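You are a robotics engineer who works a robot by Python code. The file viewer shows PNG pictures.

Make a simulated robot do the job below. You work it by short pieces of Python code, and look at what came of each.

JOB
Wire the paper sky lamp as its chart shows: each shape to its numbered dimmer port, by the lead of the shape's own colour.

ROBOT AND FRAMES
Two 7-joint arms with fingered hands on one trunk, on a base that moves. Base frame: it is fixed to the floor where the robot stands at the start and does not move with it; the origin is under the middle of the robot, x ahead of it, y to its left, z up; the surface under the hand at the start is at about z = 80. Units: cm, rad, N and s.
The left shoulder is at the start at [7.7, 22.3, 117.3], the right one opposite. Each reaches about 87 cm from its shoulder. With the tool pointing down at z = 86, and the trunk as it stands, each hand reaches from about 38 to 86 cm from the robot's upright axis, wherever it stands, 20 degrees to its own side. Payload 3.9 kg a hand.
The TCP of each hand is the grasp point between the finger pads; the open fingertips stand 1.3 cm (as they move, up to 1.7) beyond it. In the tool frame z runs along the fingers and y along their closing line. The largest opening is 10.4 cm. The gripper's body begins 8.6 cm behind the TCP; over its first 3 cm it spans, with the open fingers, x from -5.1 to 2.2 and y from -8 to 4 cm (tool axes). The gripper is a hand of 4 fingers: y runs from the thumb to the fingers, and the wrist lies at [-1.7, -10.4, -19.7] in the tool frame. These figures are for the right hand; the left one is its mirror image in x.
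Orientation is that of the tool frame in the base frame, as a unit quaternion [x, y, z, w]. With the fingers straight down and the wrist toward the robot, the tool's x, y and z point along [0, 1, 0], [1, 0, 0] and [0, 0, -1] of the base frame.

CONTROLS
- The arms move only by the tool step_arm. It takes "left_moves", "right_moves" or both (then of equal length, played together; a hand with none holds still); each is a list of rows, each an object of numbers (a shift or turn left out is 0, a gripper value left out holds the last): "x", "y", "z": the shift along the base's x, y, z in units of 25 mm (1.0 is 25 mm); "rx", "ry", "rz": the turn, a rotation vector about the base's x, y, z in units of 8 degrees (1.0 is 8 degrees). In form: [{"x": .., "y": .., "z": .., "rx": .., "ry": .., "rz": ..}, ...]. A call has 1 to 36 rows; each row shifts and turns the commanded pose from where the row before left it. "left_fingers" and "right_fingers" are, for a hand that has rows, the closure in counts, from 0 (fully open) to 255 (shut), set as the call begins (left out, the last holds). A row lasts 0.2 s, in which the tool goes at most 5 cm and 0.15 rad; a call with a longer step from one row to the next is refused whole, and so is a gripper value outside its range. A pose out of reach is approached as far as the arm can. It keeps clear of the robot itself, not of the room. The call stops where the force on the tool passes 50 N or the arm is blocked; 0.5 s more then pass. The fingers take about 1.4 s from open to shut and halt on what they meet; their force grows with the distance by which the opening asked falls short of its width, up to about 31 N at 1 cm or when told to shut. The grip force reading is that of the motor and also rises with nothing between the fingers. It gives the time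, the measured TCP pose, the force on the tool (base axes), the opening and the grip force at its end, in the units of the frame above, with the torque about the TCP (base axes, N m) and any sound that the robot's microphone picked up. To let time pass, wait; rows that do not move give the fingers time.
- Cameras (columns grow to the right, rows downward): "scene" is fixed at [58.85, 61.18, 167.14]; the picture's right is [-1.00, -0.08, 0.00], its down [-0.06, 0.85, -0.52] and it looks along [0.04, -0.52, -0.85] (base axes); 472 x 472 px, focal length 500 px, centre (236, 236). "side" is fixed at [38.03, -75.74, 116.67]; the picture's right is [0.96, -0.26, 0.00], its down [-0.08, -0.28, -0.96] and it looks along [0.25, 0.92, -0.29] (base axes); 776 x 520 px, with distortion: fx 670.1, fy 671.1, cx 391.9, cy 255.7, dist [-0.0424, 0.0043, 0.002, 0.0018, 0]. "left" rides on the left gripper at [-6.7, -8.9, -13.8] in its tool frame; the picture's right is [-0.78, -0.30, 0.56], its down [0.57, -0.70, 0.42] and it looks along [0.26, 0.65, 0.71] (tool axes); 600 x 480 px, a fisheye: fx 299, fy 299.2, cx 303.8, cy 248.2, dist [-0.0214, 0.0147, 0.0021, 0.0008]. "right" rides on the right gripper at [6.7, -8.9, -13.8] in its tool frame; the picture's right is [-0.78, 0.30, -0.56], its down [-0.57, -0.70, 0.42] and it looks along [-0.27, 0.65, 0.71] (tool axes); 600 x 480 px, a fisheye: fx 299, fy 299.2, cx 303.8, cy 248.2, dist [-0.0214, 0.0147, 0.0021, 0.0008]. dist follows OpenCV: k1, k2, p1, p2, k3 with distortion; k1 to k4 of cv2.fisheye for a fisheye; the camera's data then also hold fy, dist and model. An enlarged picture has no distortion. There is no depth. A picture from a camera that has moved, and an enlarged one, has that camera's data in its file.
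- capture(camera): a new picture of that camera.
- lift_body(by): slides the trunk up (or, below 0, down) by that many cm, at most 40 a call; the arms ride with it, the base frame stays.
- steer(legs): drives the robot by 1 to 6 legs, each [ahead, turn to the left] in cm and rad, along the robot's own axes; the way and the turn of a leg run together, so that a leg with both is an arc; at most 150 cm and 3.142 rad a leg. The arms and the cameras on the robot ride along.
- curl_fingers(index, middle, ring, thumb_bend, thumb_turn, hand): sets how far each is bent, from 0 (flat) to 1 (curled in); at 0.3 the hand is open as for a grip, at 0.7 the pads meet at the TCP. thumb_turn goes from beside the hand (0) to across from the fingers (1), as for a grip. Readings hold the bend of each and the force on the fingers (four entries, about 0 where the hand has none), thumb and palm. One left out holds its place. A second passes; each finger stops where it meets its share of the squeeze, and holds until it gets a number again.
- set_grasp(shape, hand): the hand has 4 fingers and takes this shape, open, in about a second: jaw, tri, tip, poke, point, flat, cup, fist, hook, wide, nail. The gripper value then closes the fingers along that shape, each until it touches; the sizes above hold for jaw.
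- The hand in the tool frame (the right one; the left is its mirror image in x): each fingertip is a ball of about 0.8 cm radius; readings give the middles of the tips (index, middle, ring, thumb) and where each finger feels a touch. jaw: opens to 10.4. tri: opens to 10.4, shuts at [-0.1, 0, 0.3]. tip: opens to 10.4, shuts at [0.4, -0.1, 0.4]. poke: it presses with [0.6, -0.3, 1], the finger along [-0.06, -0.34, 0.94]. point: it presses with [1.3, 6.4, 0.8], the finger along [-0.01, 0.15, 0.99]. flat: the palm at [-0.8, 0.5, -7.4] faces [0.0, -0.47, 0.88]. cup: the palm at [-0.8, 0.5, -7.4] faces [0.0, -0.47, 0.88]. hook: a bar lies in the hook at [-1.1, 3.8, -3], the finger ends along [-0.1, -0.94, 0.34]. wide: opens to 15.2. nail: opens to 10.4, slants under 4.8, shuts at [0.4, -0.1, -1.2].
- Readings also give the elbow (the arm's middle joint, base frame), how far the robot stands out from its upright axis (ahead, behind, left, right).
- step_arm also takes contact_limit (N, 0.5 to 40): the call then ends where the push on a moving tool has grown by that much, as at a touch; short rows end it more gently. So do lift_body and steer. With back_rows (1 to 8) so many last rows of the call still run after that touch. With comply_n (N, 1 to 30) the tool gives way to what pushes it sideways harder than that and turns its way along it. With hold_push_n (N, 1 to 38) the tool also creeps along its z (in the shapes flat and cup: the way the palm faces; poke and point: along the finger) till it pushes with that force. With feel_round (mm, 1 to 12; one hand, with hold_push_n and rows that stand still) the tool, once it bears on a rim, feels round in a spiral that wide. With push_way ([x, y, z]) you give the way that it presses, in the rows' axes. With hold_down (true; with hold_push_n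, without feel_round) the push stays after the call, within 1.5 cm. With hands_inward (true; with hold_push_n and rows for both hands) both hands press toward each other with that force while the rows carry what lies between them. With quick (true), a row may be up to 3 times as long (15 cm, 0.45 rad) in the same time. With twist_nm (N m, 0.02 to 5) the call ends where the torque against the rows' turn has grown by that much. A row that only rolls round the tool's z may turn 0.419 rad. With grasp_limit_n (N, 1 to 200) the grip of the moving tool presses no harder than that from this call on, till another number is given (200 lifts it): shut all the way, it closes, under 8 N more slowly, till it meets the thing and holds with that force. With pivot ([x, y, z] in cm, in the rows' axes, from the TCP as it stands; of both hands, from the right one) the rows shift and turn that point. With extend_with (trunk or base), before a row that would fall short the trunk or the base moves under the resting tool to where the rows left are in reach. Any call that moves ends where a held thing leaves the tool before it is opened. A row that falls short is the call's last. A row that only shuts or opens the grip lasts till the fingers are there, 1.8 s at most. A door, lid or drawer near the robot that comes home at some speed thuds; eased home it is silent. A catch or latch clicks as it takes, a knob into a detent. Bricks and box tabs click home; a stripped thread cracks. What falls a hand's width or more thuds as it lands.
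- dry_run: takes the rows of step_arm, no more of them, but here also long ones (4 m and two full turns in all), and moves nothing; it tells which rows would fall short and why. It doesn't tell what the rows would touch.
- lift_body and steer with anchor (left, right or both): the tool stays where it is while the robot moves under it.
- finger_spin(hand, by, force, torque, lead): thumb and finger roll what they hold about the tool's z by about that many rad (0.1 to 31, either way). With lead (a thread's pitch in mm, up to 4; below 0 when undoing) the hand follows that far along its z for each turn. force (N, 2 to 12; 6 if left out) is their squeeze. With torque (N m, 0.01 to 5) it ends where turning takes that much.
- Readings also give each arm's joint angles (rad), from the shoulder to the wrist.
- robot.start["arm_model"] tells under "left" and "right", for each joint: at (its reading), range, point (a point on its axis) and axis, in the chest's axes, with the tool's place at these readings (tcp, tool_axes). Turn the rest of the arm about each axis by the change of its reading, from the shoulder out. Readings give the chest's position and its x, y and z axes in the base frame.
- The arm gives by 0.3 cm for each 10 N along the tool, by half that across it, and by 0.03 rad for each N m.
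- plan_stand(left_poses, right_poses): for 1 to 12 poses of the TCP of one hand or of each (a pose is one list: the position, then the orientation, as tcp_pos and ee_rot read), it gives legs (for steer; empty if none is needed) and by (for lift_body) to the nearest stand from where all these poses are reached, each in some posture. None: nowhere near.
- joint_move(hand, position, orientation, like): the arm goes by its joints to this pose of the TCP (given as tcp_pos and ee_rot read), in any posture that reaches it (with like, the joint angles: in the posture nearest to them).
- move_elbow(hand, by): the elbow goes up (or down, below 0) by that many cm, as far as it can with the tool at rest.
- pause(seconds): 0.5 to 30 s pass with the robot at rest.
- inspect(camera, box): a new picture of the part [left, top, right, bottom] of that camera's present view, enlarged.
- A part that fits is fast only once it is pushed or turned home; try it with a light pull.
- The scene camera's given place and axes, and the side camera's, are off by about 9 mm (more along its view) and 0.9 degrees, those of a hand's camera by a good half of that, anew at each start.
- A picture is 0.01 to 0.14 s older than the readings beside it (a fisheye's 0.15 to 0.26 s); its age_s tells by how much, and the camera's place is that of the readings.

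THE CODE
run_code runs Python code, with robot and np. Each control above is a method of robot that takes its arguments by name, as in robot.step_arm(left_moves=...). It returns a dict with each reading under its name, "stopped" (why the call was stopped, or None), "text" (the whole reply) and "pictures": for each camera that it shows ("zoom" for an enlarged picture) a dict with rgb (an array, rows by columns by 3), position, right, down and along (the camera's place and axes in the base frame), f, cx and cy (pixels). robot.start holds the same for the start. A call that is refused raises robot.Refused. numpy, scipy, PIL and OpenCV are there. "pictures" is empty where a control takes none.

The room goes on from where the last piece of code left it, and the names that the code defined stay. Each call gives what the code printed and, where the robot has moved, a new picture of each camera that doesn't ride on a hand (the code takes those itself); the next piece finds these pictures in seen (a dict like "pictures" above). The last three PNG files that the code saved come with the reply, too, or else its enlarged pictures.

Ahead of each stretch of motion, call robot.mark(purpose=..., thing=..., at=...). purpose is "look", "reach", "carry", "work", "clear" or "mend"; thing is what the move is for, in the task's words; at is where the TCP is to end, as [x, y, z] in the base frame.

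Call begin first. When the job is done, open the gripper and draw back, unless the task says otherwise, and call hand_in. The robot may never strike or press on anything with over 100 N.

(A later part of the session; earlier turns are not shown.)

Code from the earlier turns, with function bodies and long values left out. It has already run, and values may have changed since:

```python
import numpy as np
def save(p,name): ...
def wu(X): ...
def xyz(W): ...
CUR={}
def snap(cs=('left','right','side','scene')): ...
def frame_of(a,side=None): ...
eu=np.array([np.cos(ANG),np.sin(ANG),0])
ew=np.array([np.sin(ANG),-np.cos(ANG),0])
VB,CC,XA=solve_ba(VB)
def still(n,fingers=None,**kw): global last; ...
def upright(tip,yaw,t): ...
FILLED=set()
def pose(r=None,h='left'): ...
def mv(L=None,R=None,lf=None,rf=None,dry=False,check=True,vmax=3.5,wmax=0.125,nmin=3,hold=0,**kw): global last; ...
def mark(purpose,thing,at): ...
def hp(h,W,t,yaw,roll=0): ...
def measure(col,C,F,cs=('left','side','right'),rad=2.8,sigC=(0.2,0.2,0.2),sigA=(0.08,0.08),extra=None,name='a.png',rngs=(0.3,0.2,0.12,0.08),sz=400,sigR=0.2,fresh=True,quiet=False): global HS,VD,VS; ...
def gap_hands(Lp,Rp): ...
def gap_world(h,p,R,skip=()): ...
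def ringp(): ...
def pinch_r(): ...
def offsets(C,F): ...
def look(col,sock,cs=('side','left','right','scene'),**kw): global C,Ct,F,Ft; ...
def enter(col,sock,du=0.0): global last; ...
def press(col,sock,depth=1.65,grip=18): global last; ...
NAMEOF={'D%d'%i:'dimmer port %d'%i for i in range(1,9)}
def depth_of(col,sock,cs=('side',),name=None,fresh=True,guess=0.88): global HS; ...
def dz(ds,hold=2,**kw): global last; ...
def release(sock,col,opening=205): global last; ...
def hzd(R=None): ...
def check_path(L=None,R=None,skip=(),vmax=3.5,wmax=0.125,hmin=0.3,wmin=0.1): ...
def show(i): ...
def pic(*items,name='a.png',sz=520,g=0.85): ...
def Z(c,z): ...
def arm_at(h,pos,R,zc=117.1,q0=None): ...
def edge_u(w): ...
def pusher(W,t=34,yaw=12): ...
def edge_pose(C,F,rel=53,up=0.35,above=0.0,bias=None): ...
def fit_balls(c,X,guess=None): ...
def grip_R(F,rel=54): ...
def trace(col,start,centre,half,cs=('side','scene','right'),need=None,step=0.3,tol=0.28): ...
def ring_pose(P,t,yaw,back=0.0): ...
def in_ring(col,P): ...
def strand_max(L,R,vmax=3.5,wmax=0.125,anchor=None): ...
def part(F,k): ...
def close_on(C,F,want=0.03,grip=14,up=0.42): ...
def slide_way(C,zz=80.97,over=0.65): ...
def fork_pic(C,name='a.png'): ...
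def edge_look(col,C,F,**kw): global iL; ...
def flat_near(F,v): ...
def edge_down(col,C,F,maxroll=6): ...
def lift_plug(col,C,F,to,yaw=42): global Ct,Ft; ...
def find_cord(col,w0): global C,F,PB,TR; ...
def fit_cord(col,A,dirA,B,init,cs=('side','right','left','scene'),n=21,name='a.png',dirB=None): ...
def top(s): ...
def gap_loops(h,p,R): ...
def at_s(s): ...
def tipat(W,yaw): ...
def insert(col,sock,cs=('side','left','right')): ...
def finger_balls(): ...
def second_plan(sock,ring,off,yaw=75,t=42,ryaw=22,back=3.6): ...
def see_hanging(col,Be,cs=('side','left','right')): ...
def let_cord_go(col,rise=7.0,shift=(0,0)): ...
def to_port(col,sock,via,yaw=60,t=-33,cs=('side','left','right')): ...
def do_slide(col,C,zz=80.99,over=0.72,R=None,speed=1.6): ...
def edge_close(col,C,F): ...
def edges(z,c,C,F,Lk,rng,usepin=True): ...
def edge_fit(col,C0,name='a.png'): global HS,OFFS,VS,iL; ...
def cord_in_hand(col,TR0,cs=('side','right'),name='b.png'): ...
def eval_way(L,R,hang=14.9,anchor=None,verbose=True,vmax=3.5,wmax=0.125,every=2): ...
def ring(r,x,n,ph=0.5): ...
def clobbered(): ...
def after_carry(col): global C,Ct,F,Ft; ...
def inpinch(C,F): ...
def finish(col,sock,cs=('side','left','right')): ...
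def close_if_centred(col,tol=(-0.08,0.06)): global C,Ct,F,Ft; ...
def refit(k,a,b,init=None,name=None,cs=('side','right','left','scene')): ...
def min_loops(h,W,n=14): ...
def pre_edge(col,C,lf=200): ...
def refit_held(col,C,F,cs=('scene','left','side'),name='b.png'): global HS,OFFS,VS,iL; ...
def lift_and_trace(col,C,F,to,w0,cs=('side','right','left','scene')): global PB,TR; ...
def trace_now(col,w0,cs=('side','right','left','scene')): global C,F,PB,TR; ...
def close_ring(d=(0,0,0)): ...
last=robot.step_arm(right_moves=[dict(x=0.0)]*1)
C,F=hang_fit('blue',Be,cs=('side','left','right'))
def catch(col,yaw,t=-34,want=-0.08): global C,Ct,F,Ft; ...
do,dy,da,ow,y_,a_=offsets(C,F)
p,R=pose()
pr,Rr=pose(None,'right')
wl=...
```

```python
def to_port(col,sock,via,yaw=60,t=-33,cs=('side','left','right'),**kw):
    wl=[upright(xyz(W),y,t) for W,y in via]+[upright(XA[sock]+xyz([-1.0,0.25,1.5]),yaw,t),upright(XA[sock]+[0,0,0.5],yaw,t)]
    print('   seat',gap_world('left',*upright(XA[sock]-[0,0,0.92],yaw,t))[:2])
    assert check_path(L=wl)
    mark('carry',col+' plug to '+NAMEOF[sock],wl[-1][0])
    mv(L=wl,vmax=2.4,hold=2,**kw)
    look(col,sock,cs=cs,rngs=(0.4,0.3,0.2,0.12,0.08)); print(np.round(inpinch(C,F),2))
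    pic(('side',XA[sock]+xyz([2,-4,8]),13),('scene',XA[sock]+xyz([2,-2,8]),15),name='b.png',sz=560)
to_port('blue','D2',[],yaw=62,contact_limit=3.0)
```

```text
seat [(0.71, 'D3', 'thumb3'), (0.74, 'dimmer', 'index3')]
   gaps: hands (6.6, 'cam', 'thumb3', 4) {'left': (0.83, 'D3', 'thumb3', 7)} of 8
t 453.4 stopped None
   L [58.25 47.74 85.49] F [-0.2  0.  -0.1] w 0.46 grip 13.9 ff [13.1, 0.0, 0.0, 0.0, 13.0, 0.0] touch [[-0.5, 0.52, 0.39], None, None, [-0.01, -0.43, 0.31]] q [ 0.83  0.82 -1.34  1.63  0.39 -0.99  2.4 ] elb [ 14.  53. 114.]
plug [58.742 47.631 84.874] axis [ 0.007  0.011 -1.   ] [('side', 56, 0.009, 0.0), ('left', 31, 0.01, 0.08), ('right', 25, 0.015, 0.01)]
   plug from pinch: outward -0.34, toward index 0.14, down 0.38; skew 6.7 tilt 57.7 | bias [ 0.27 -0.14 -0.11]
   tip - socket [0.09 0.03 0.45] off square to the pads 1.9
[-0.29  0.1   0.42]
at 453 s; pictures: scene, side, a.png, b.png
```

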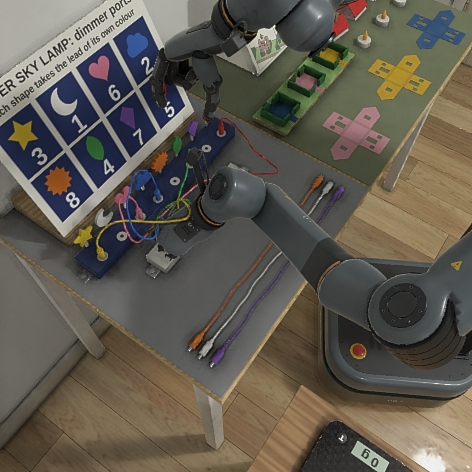

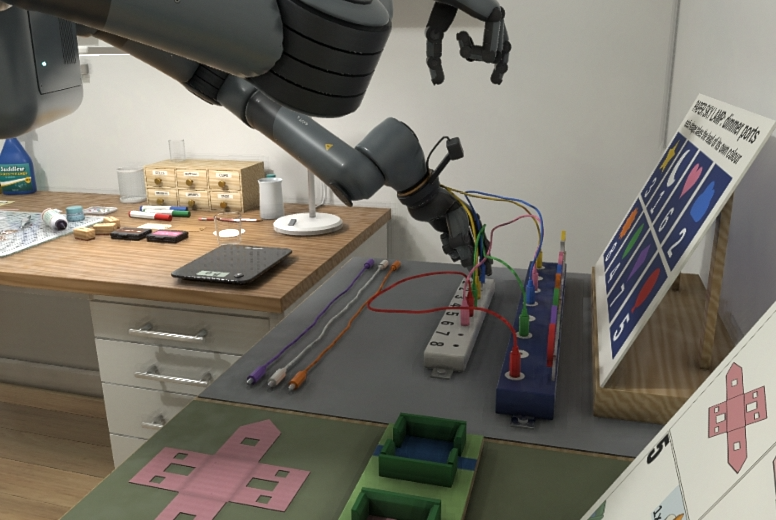

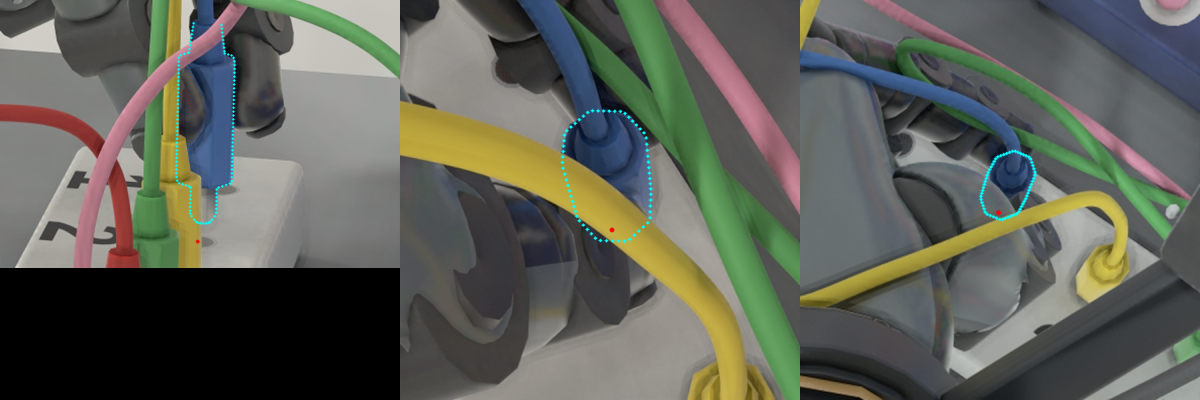

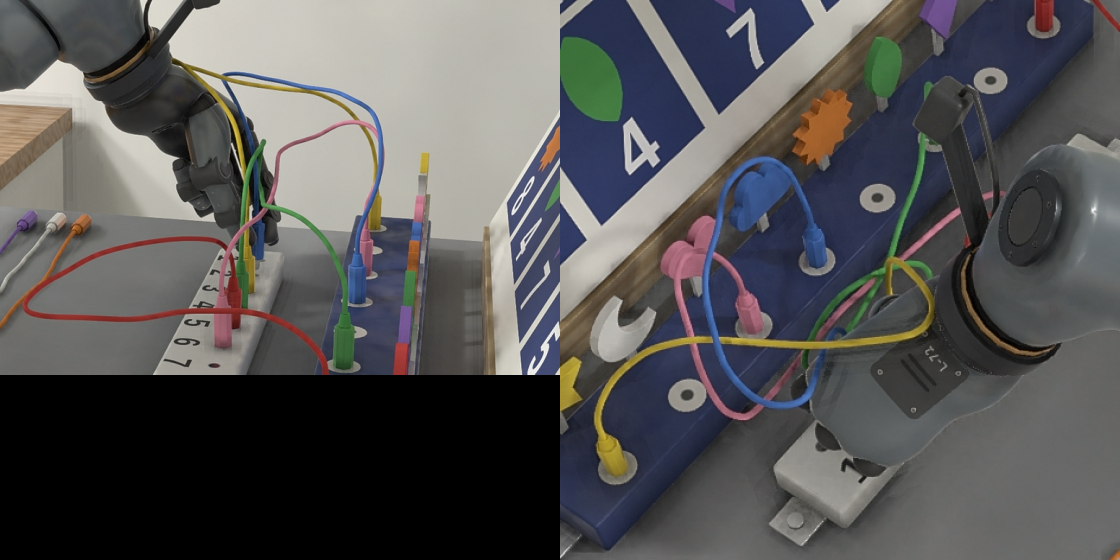

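```python
insert('blue','D2')
```

```text
t 454.8 stopped None
   L [58.09 47.67 84.69] F [-0.2 -0.2  2.2] w 0.49 grip 13.7 ff [13.4, 0.0, 0.1, 0.1, 13.6, 0.0] touch [[-0.49, 0.53, 0.38], None, None, [0.02, -0.45, 0.35]] q [ 0.83  0.81 -1.34  1.61  0.41 -0.98  2.39] elb [ 14.  53. 114.]
plug [58.663 47.652 84.22 ] axis [-0.027  0.031 -0.999] [('side', 62, 0.008, 0.01), ('left', 11, 0.007, 0.08), ('right', 24, 0.016, 0.0)]
   plug from pinch: outward -0.34, toward index 0.15, down 0.43; skew 7.4 tilt 55.8 | bias [ 0.37 -0.06  0.07]
   tip - socket [-0.07  0.09 -0.2 ] off square to the pads 3.9
   in the pinch [-0.31  0.17  0.5 ]
t 456.4 stopped None
   L [58.19 47.75 83.87] F [-0.2 -0.3 11.1] w 0.45 grip 18.0 ff [19.7, 0.0, 0.0, 0.0, 19.2, 0.0] touch [[-0.4, 0.31, 0.33], None, None, [0.09, -0.62, 0.23]] q [ 0.83  0.8  -1.36  1.58  0.39 -0.96  2.4 ] elb [ 14.  52. 114.]
   > heard: snap
snap True depth 0.97
at 456 s; pictures: scene, side, a.png, b.png
```

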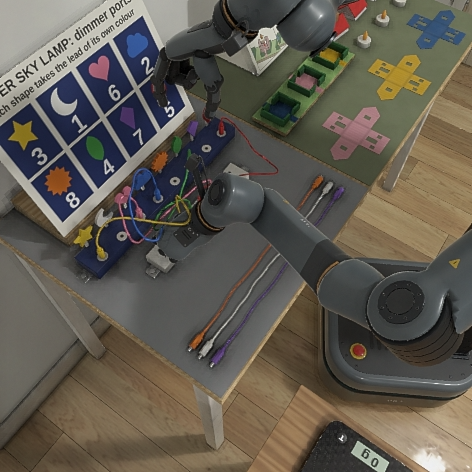

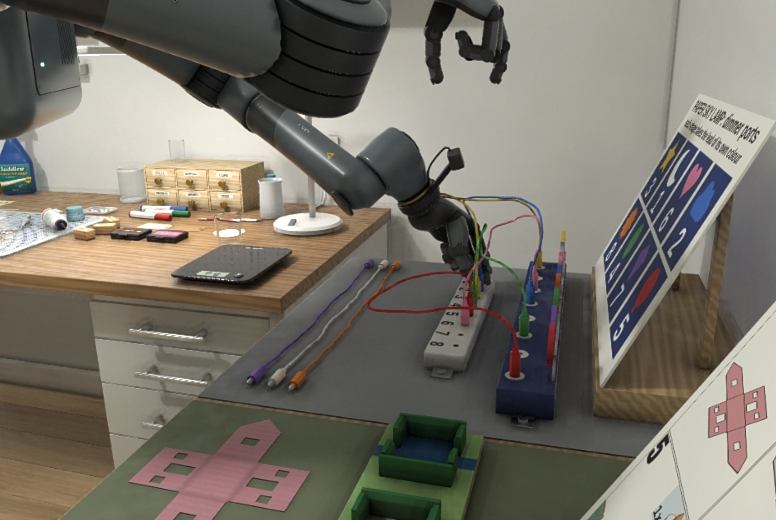

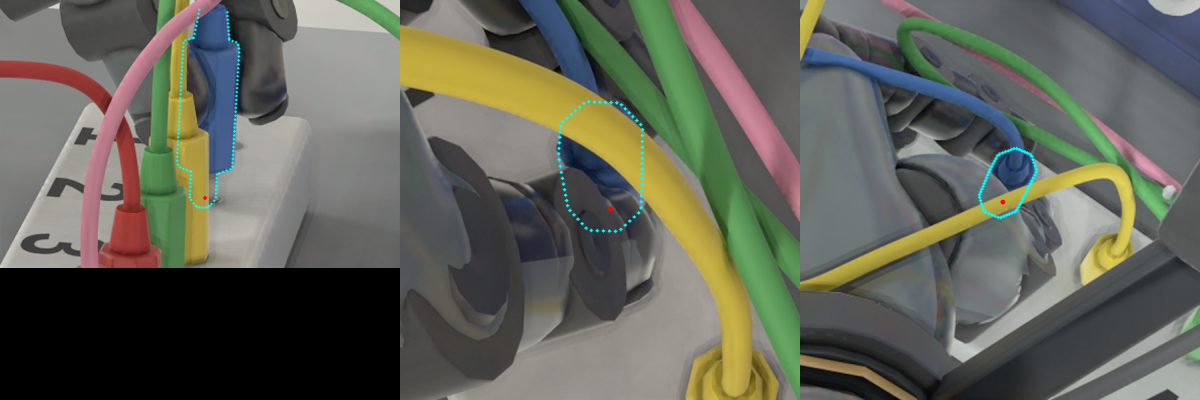

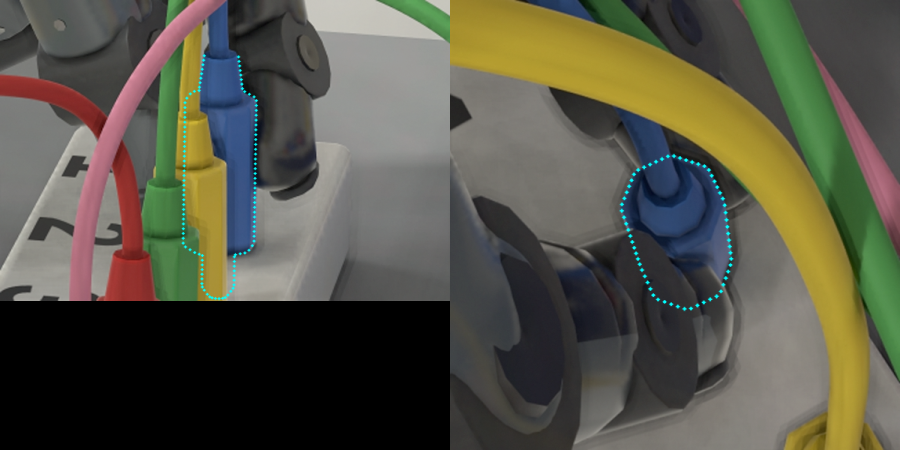

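```python
FILLED.add('D2')
Cp,Fp=measure('purple',XA['purpleA'],frame_of(eu),cs=('side','scene'),sigC=(.3,.3,.02),sigA=(0.02,0.1),name='b.png')
release('D2','blue',opening=208)
p,R=pose(); tg=(p-7*hzd()-0.5*eu+[0,0,0.9],R)
wl=[(p-2.2*hzd()+[0,0,0.1],R),tg]; assert check_path(L=wl,skip=('D2',))
mark('clear','blue plug in dimmer port 2',tg[0])
mv(L=wl,vmax=2.2,hold=1,contact_limit=2.5)
print(depth_of('blue','D2',cs=('side','left')),depth_of('blue','L4'),depth_of('yellow','D3',cs=('side','left')))
snap(); pic(('side',xyz([58,47,90]),15),('scene',xyz([58,47,90]),17),name='a.png',sz=600); save(CUR['left'],'c.png')
```

```text
plug [36.949 61.481 80.482] axis [ 0.004  1.    -0.001] [('side', 70, 0.007, 0.02), ('scene', 126, 0.003, 0.0)]
t 457.5 stopped None
   L [58.18 47.84 84.18] F [ 0.2  0.4 -0.3] w 2.06 grip 0.1 ff [0.0, 0.0, 0.1, 0.0, 0.0, 0.0] touch None q [ 0.83  0.81 -1.36  1.6   0.4  -0.97  2.4 ] elb [ 14.  52. 114.]
   gaps: hands (8.5, 'cam', 'thumb3', 0) {'left': (0.94, 'dimmer', 'index3', 0)} of 8
t 460.6 stopped None
   L [51.78 50.47 84.9 ] F [ 0.  -0.8 -0.5] w 1.99 grip 0.1 ff [0.0, 0.0, 0.0, 0.1, 0.0, 0.1] touch None q [ 0.74  1.02 -1.34  1.8   0.36 -0.94  2.42] elb [  8.  55. 116.]
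   off left [-0.217 -0.148 -0.18 ]
0.96 0.92 0.96
at 461 s; pictures: scene, side, b.png, a.png, c.png
```

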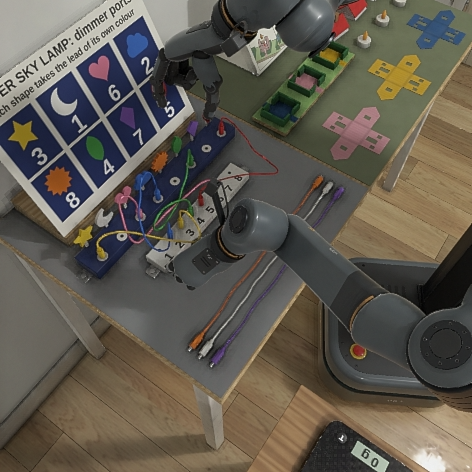

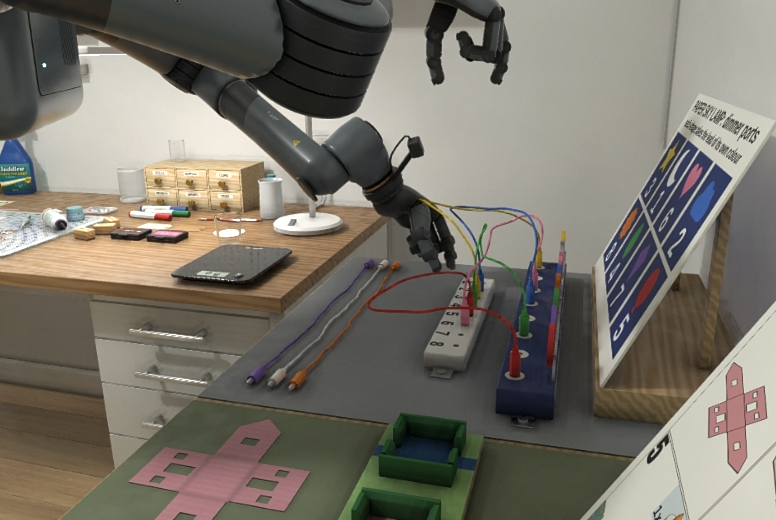

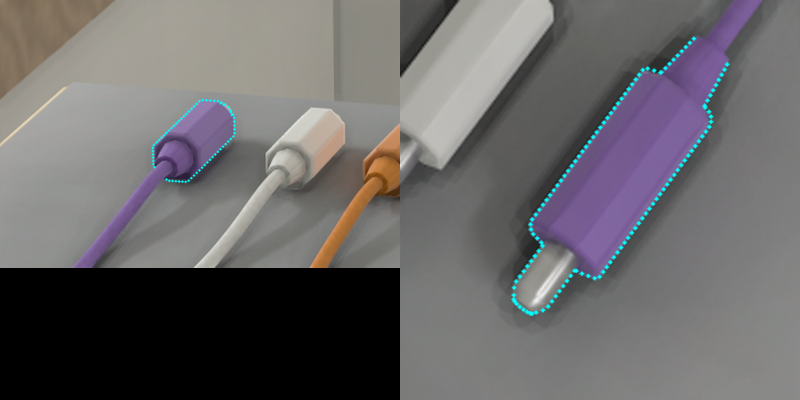

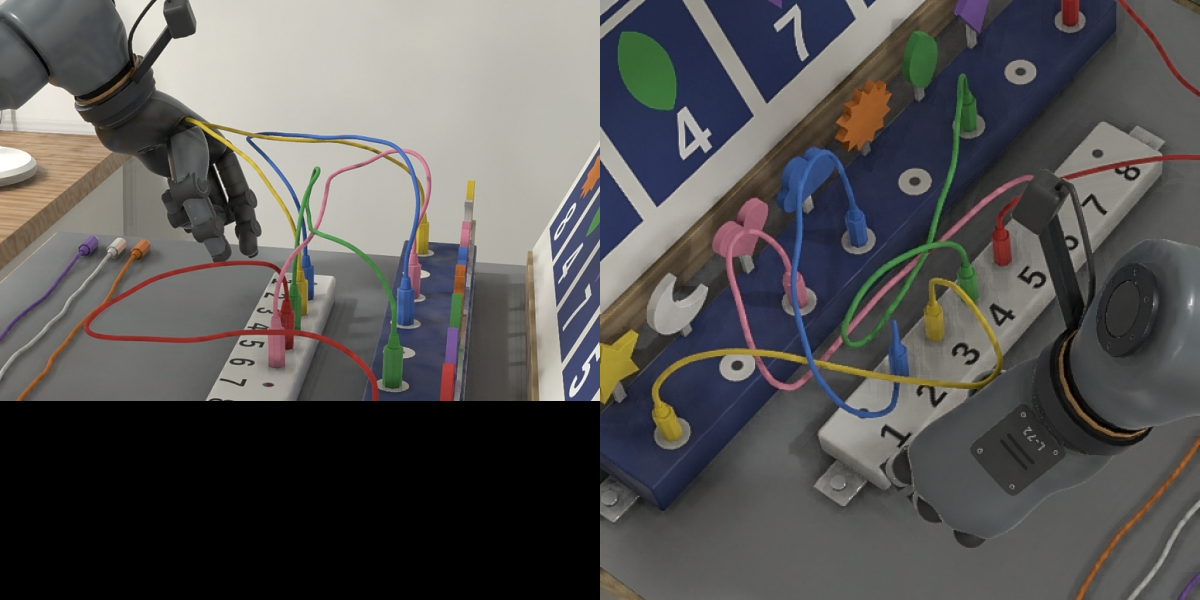

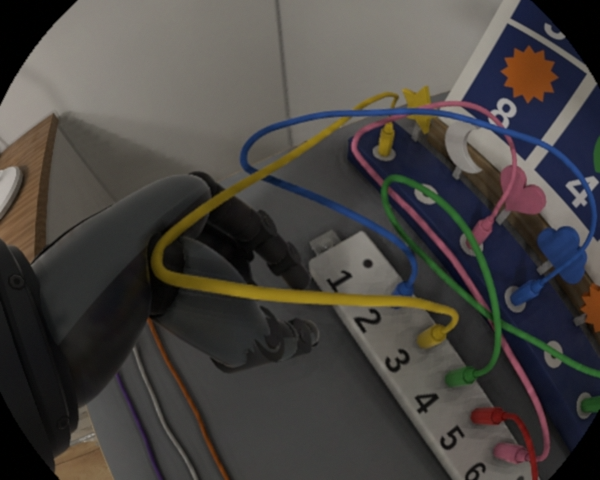

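```python
appr,endp=slide_way(Cp); p,R=pose()
wl=[(p-4*hzd()+[0,0,0.3],R),hp('left',[41.5,54,85.3],5,36)]+appr[:2]
assert check_path(L=wl)
mark('reach','purple lead, left plug',appr[-1][0])
mv(L=wl,lf=255,grasp_limit_n=3.0,hold=2); print(last['left_fingertips'])
fork_pic(Cp)
```

```text
gaps: hands (10.3, 'cam', 'thumb3', 0) {'left': (0.52, 'table', 'thumb3', 33)} of 34
t 464.5 stopped None
   L [36.99 58.35 81.83] F [-0.3 -0.1 -0.4] w 0.0 grip 2.7 ff [0.1, 0.0, 0.0, 0.0, 0.1, 0.0] touch None q [ 0.82  1.21 -1.79  1.9  -0.22 -1.19  1.63] elb [  5.  57. 120.]
   off left [ 0.195  0.127 -0.096]
[[-0.75, 0.23, 0.36], [1.04, -0.41, -4.98], [3.03, -0.58, -5.79], [0.14, -0.91, 0.35]]
   fork [37.16 58.31 81.22]
at 465 s; pictures: scene, side, a.png
```

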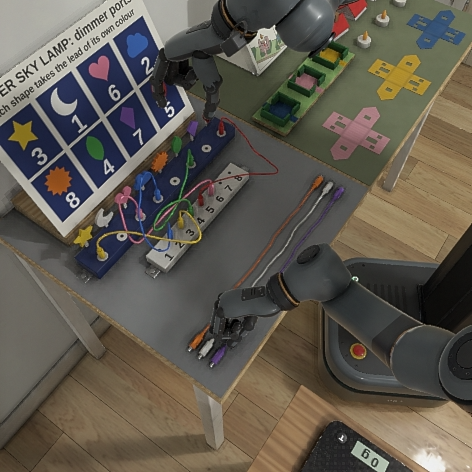

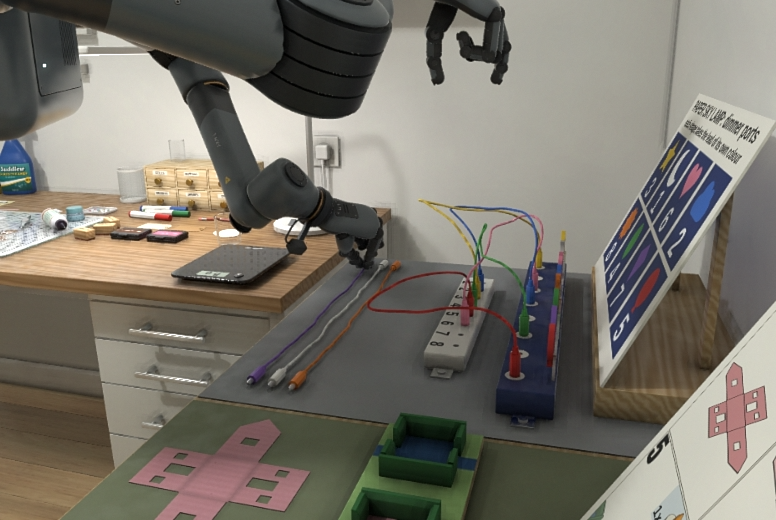

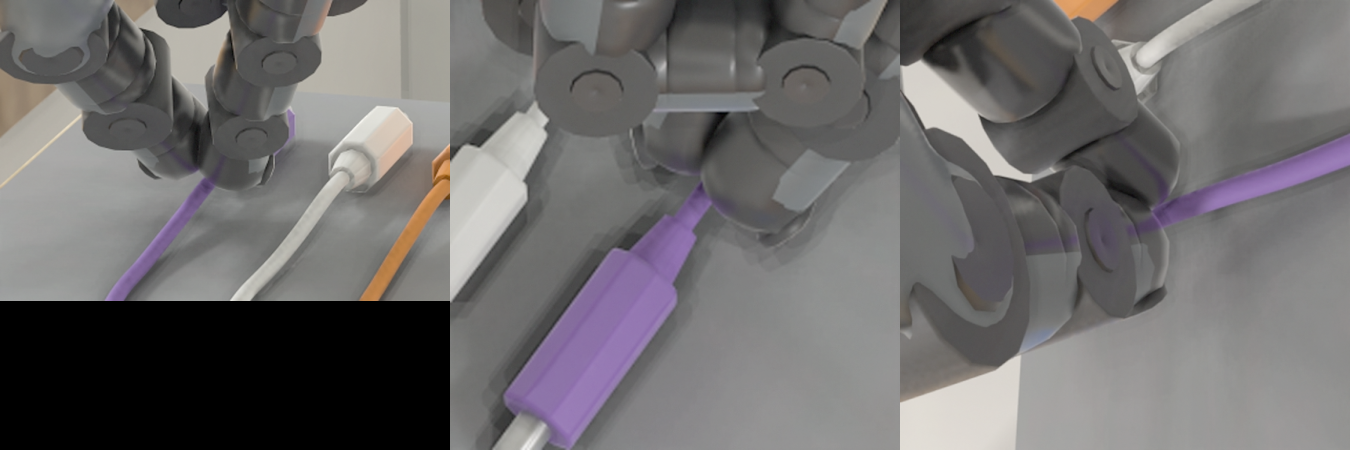

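```python
wr=[hp('right',[50,37,111],24,22),hp('right',[41,34.5,104],38,16),hp('right',[37,37,97],44,12)]
print(min_loops('right',wr))
C,F=do_slide('purple',Cp+0.08*ew,R=wr,over=0.64)
W_=wu(C)
if abs(W_[0]-37)<0.6 and 68.9<W_[1]<69.8:
    C,F=pre_edge('purple',C); print(wu(flat_near(F,ew)[:,1]))
```

```text
(12.4, 'red', 'ring1', 15, 13)
   gaps: hands (11.9, 'wrist', 'thumb3', 20) {'left': (0.19, 'table', 'thumb3', 8), 'right': (16.08, 'table', 'ring1', 21)} of 22
t 468.0 stopped None
   L [36.8  66.26 81.82] F [-0.  -0.4  0.4] w 0.0 grip 3.0 ff [0.0, 0.0, 0.0, 0.0, 0.0, 0.0] touch None q [ 0.82  1.27 -1.75  1.73 -0.23 -0.95  1.66] elb [  4.  57. 121.]
   R [36.96 36.5  97.2 ] F [-0.2 -0.5 -0.2] w 3.29 grip 0.1 ff [0.0, 0.1, 0.0, 0.1, 0.0, 0.0] touch None q [ 0.51  0.36 -1.36  2.13 -0.24 -1.58  2.41] elb [ 43.  -8. 102.]
1
plug [36.886 68.572 80.08 ] axis [ 0.091  0.989 -0.12 ] [('scene', 109, 0.005, 0.0)]
at 469 s; pictures: scene, side, a.png
```

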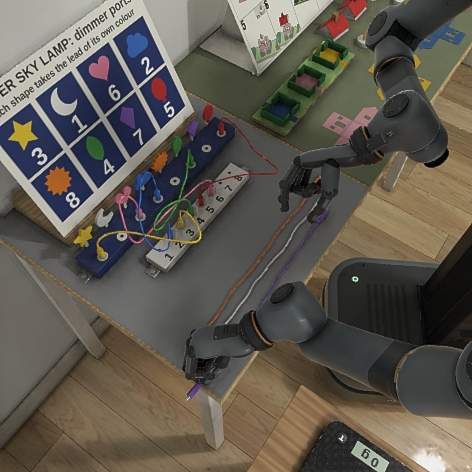

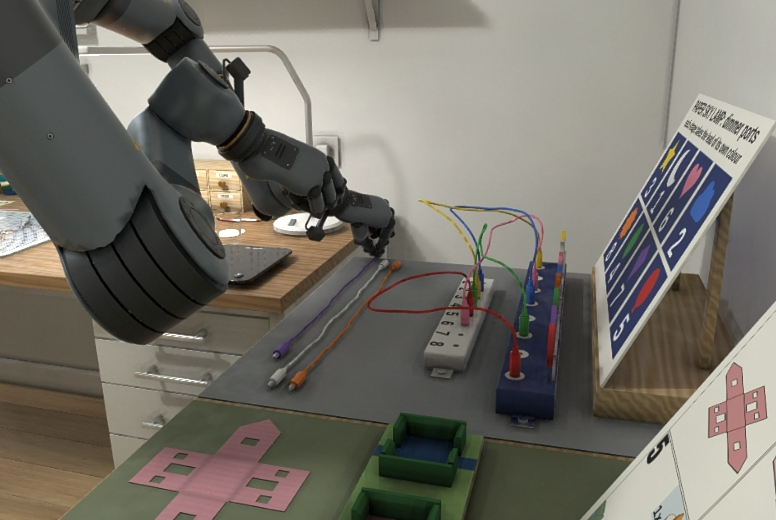

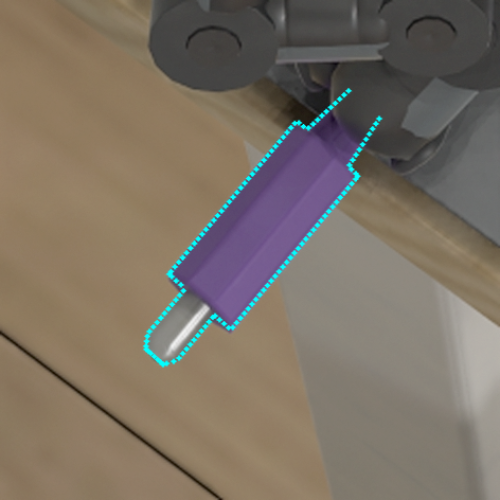

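```python
p,R=pose(); mv(L=[(p+0.68*eu-[0,0,0.05],R)],nmin=2,hold=1,check=False)
C,F=measure('purple',C+0.65*eu,F,cs=('scene',),sigC=(.3,.3,.05),sigA=(0.05,0.1),rad=3.5,rngs=(0.4,0.3,0.2,0.12,0.08),sz=500,name='b.png')
W_=wu(C)
if abs(W_[0]-37)<0.6 and 69.0<W_[1]<69.8:
    C,F=pre_edge('purple',C); print(wu(flat_near(F,ew)[:,1]))
```

```text
t 471.6 stopped None
   L [36.83 66.94 81.81] F [ 0.1 -1.3  1.3] w 0.0 grip 3.0 ff [0.0, 0.1, 0.0, 0.1, 0.1, 0.1] touch None q [ 0.83  1.27 -1.77  1.7  -0.24 -0.93  1.67] elb [  4.  57. 121.]
plug [36.791 69.189 80.057] axis [ 0.065  0.99  -0.126] [('scene', 104, 0.005, 0.0)]
t 474.7 stopped None
   L [36.17 69.15 80.72] F [-0.4  0.1 -0.1] w 2.26 grip 0.1 ff [0.1, 0.0, 0.0, 0.0, 0.0, 0.0] touch None q [ 0.77  1.34 -1.71  1.56 -0.53 -0.56  1.83] elb [  1.  57. 122.]
   blob [36.71 69.19 82.26]
plug [37.059 69.253 78.806] axis [ 0.028  0.849 -0.528] [('scene', 30, 0.012, 0.01), ('left', 38, 0.004, 0.2), ('side', 14, 0.009, 0.01)]
   plug from pinch: outward 0.90, toward index 0.62, down 0.93; skew 1.5 tilt 61.1 | bias [ 0.13  0.11 -0.09]
   by reading: outward 1.00, toward index 0.50, down 0.69
roll [('scene', 22.5, 0.0, 0.0), ('left', 6.9, 0.87, 0.116), ('side', 22.5, 0.0, 0.0)] -> turn 6.9
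[ 0.993 -0.086 -0.085]
at 475 s; pictures: scene, side, b.png, a.png
```

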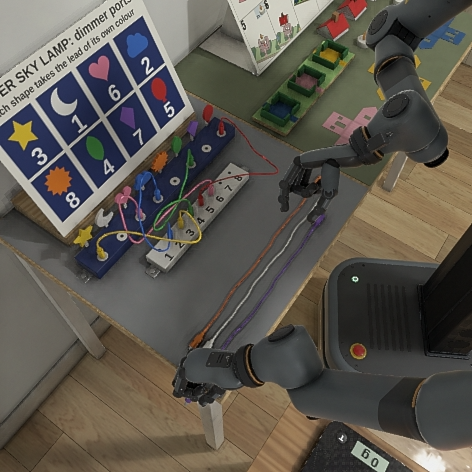

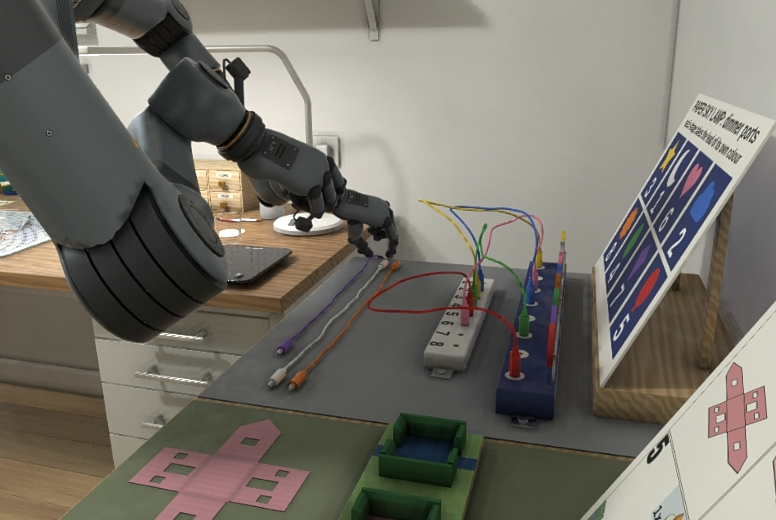

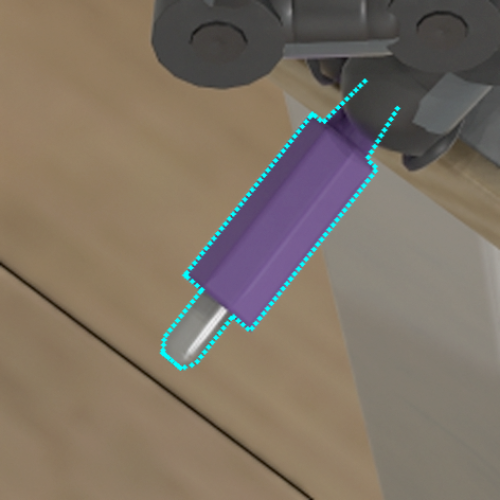

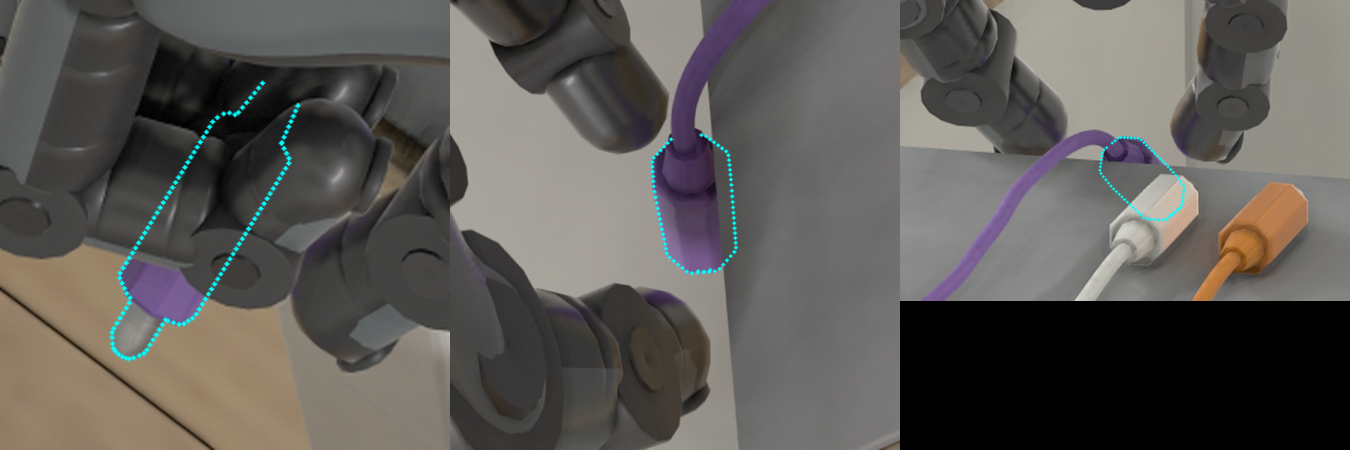

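```python
C,F=edge_down('purple',C,F); print(np.round(inpinch(C,F),2))
```

```text
roll -4.9 (0.64, 'table', 'index2')
t 476.0 stopped None
   L [36.85 69.08 79.68] F [ 0.4  0.1 -0.1] w 2.26 grip 0.1 ff [0.0, 0.1, 0.0, 0.1, 0.1, 0.0] touch None q [ 0.84  1.33 -1.75  1.5  -0.41 -0.34  1.73] elb [  3.  57. 123.]
plug [37.077 69.254 78.808] axis [-0.003  0.849 -0.528] [('scene', 41, 0.005, 0.04), ('left', 30, 0.005, 0.29), ('side', 14, 0.012, 0.04)]
   plug from pinch: outward 0.04, toward index 0.12, down 0.78; skew -1.7 tilt 55.1 | bias [0.04 0.02 0.05]
   by reading: outward 0.07, toward index -0.08, down 0.24
[0.04 0.12 0.78]
at 476 s; pictures: scene, side, a.png
```

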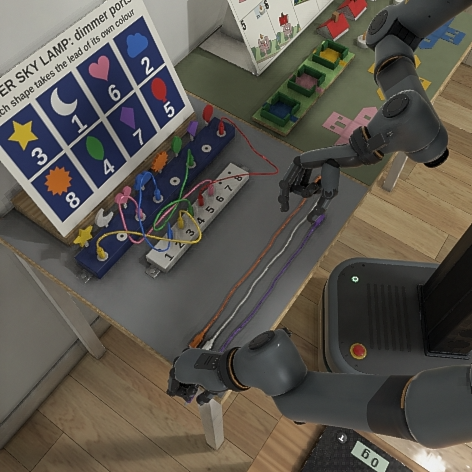

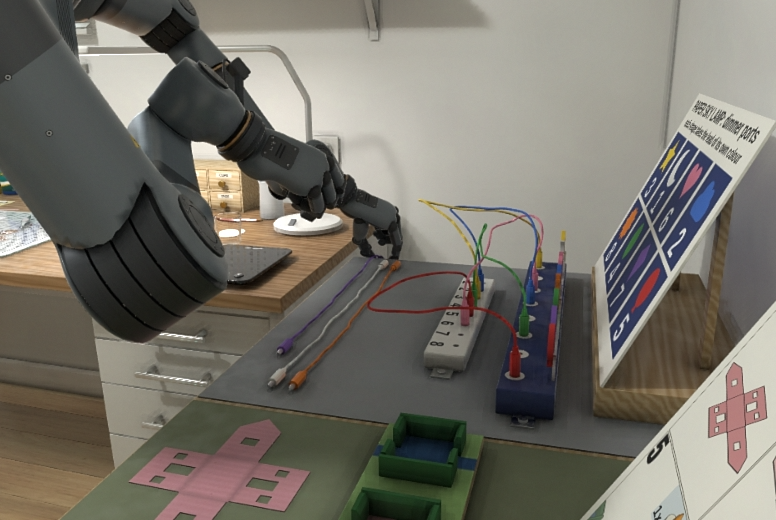

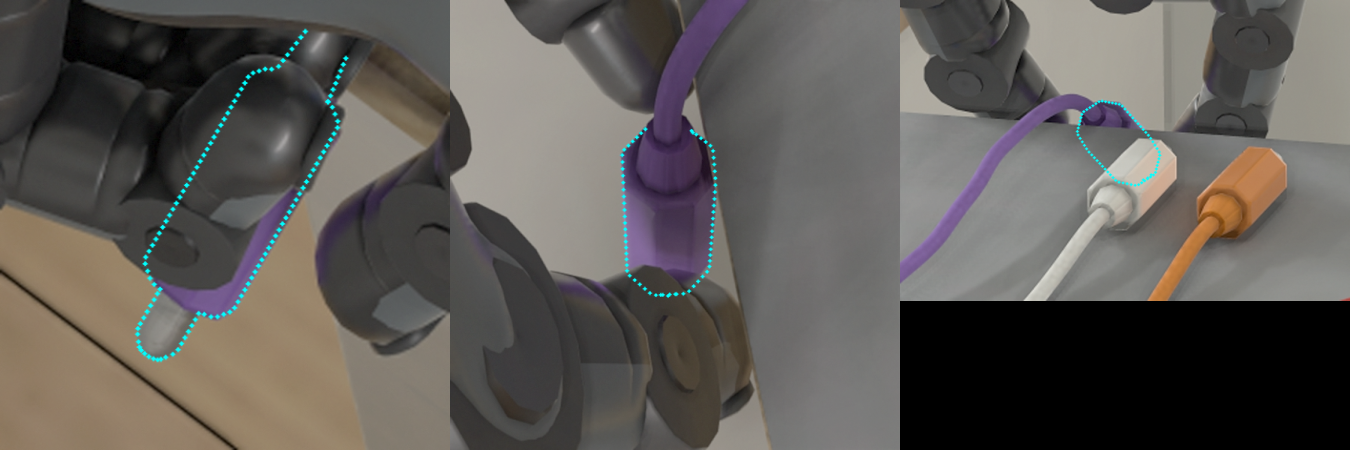

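```python
do,dy,da,ow,y_,a_=offsets(C,F); p,R=pose()
mv(L=[(p+0.11*ow+0.08*a_,R)],nmin=1,hold=0,check=False); still(2,fingers=255,grasp_limit_n=14)
C,F=refit_held('purple',C,F); print(last['left_fingertips'])
```

```text
t 476.8 stopped None
   L [36.94 69.09 79.53] F [-0.5  0.1 -0.5] w 2.26 grip 0.0 ff [0.0, 0.1, 0.0, 0.0, 0.0, 0.1] touch None q [ 0.83  1.32 -1.75  1.49 -0.42 -0.34  1.73] elb [  3.  57. 123.]
t 478.5 stopped None
   L [36.95 69.08 79.53] F [ 0.3 -0.1 -0. ] w 0.51 grip 13.5 ff [13.0, 0.0, 0.1, 0.1, 12.9, 0.0] touch [[-0.52, 0.36, 0.41], None, None, [0.03, -0.61, 0.3]] q [ 0.83  1.32 -1.75  1.49 -0.42 -0.34  1.73] elb [  3.  57. 123.]
   touch [[-0.52, 0.36, 0.41], None, None, [0.03, -0.61, 0.3]]
plug [37.106 69.331 78.962] [ 0.139  0.854 -0.502] [('scene', 33, 0.004, 0.01), ('left', 9, 0.011, 0.11), ('side', 14, 0.01, 0.02)] [-0.19  0.21  0.44]
[[-0.7, 0.85, 0.35], [1.14, -0.25, -5.23], [2.97, -0.75, -6.12], [0.11, -1.1, 0.21]]
at 479 s; pictures: scene, side, b.png
```

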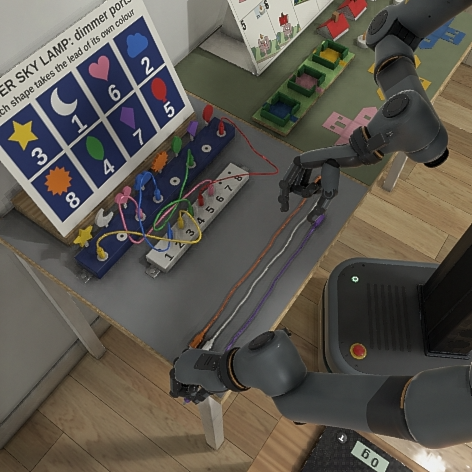

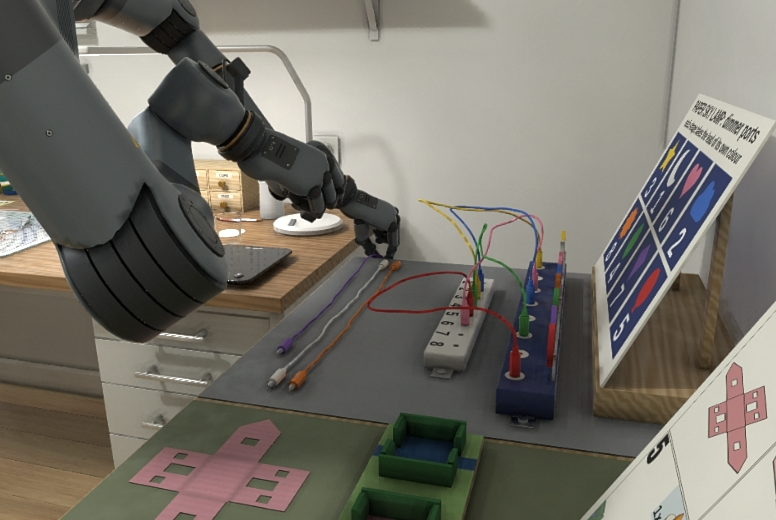

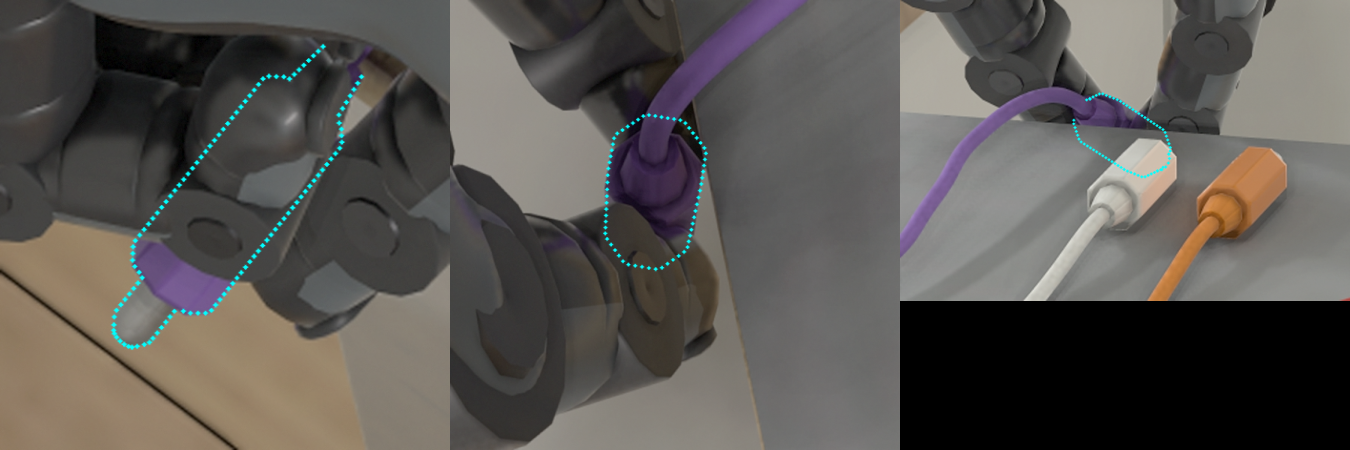

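```python
lift_and_trace('purple',C,F,[37,60,101.7],37.0)
```

```text
gaps: hands (16.7, 'cam', 'thumb3', 7) {'left': (0.72, 'table', 'index2', 0)} of 30
t 482.3 stopped None
   L [ 36.73  60.14 104.2 ] F [ 0.  -0.1 -0.4] w 0.53 grip 14.0 ff [13.8, 0.0, 0.2, 0.0, 13.8, 0.0] touch [[-0.6, 0.41, 0.37], None, None, [-0.14, -0.58, 0.37]] q [ 1.72  1.95 -2.13  2.23  1.34 -0.43  1.42] elb [ -8.  53. 136.]
free plug [array([36.99, 32.23, 80.79])]
[[  0.   36.9  60.  106. ]
 [  2.7  37.6  58.1 107.6]
 [  5.4  38.   55.8 106.5]
 [  8.   38.4  54.3 104.4]
 [ 10.7  38.6  53.  102.1]
 [ 13.3  38.5  51.8  99.8]
 [ 16.   38.3  50.6  97.4]
 [ 18.6  38.2  49.4  95. ]
 [ 21.3  38.1  48.   92.8]
 [ 23.9  38.2  46.6  90.5]
 [ 26.6  38.2  45.1  88.4]
 [ 29.2  38.   43.5  86.3]
 [ 31.8  37.8  41.6  84.4]
 [ 34.5  37.5  39.3  83.1]
 [ 37.2  37.3  36.9  81.9]
 [ 39.9  37.1  34.4  81. ]]
at 482 s; pictures: scene, side, a.png
```

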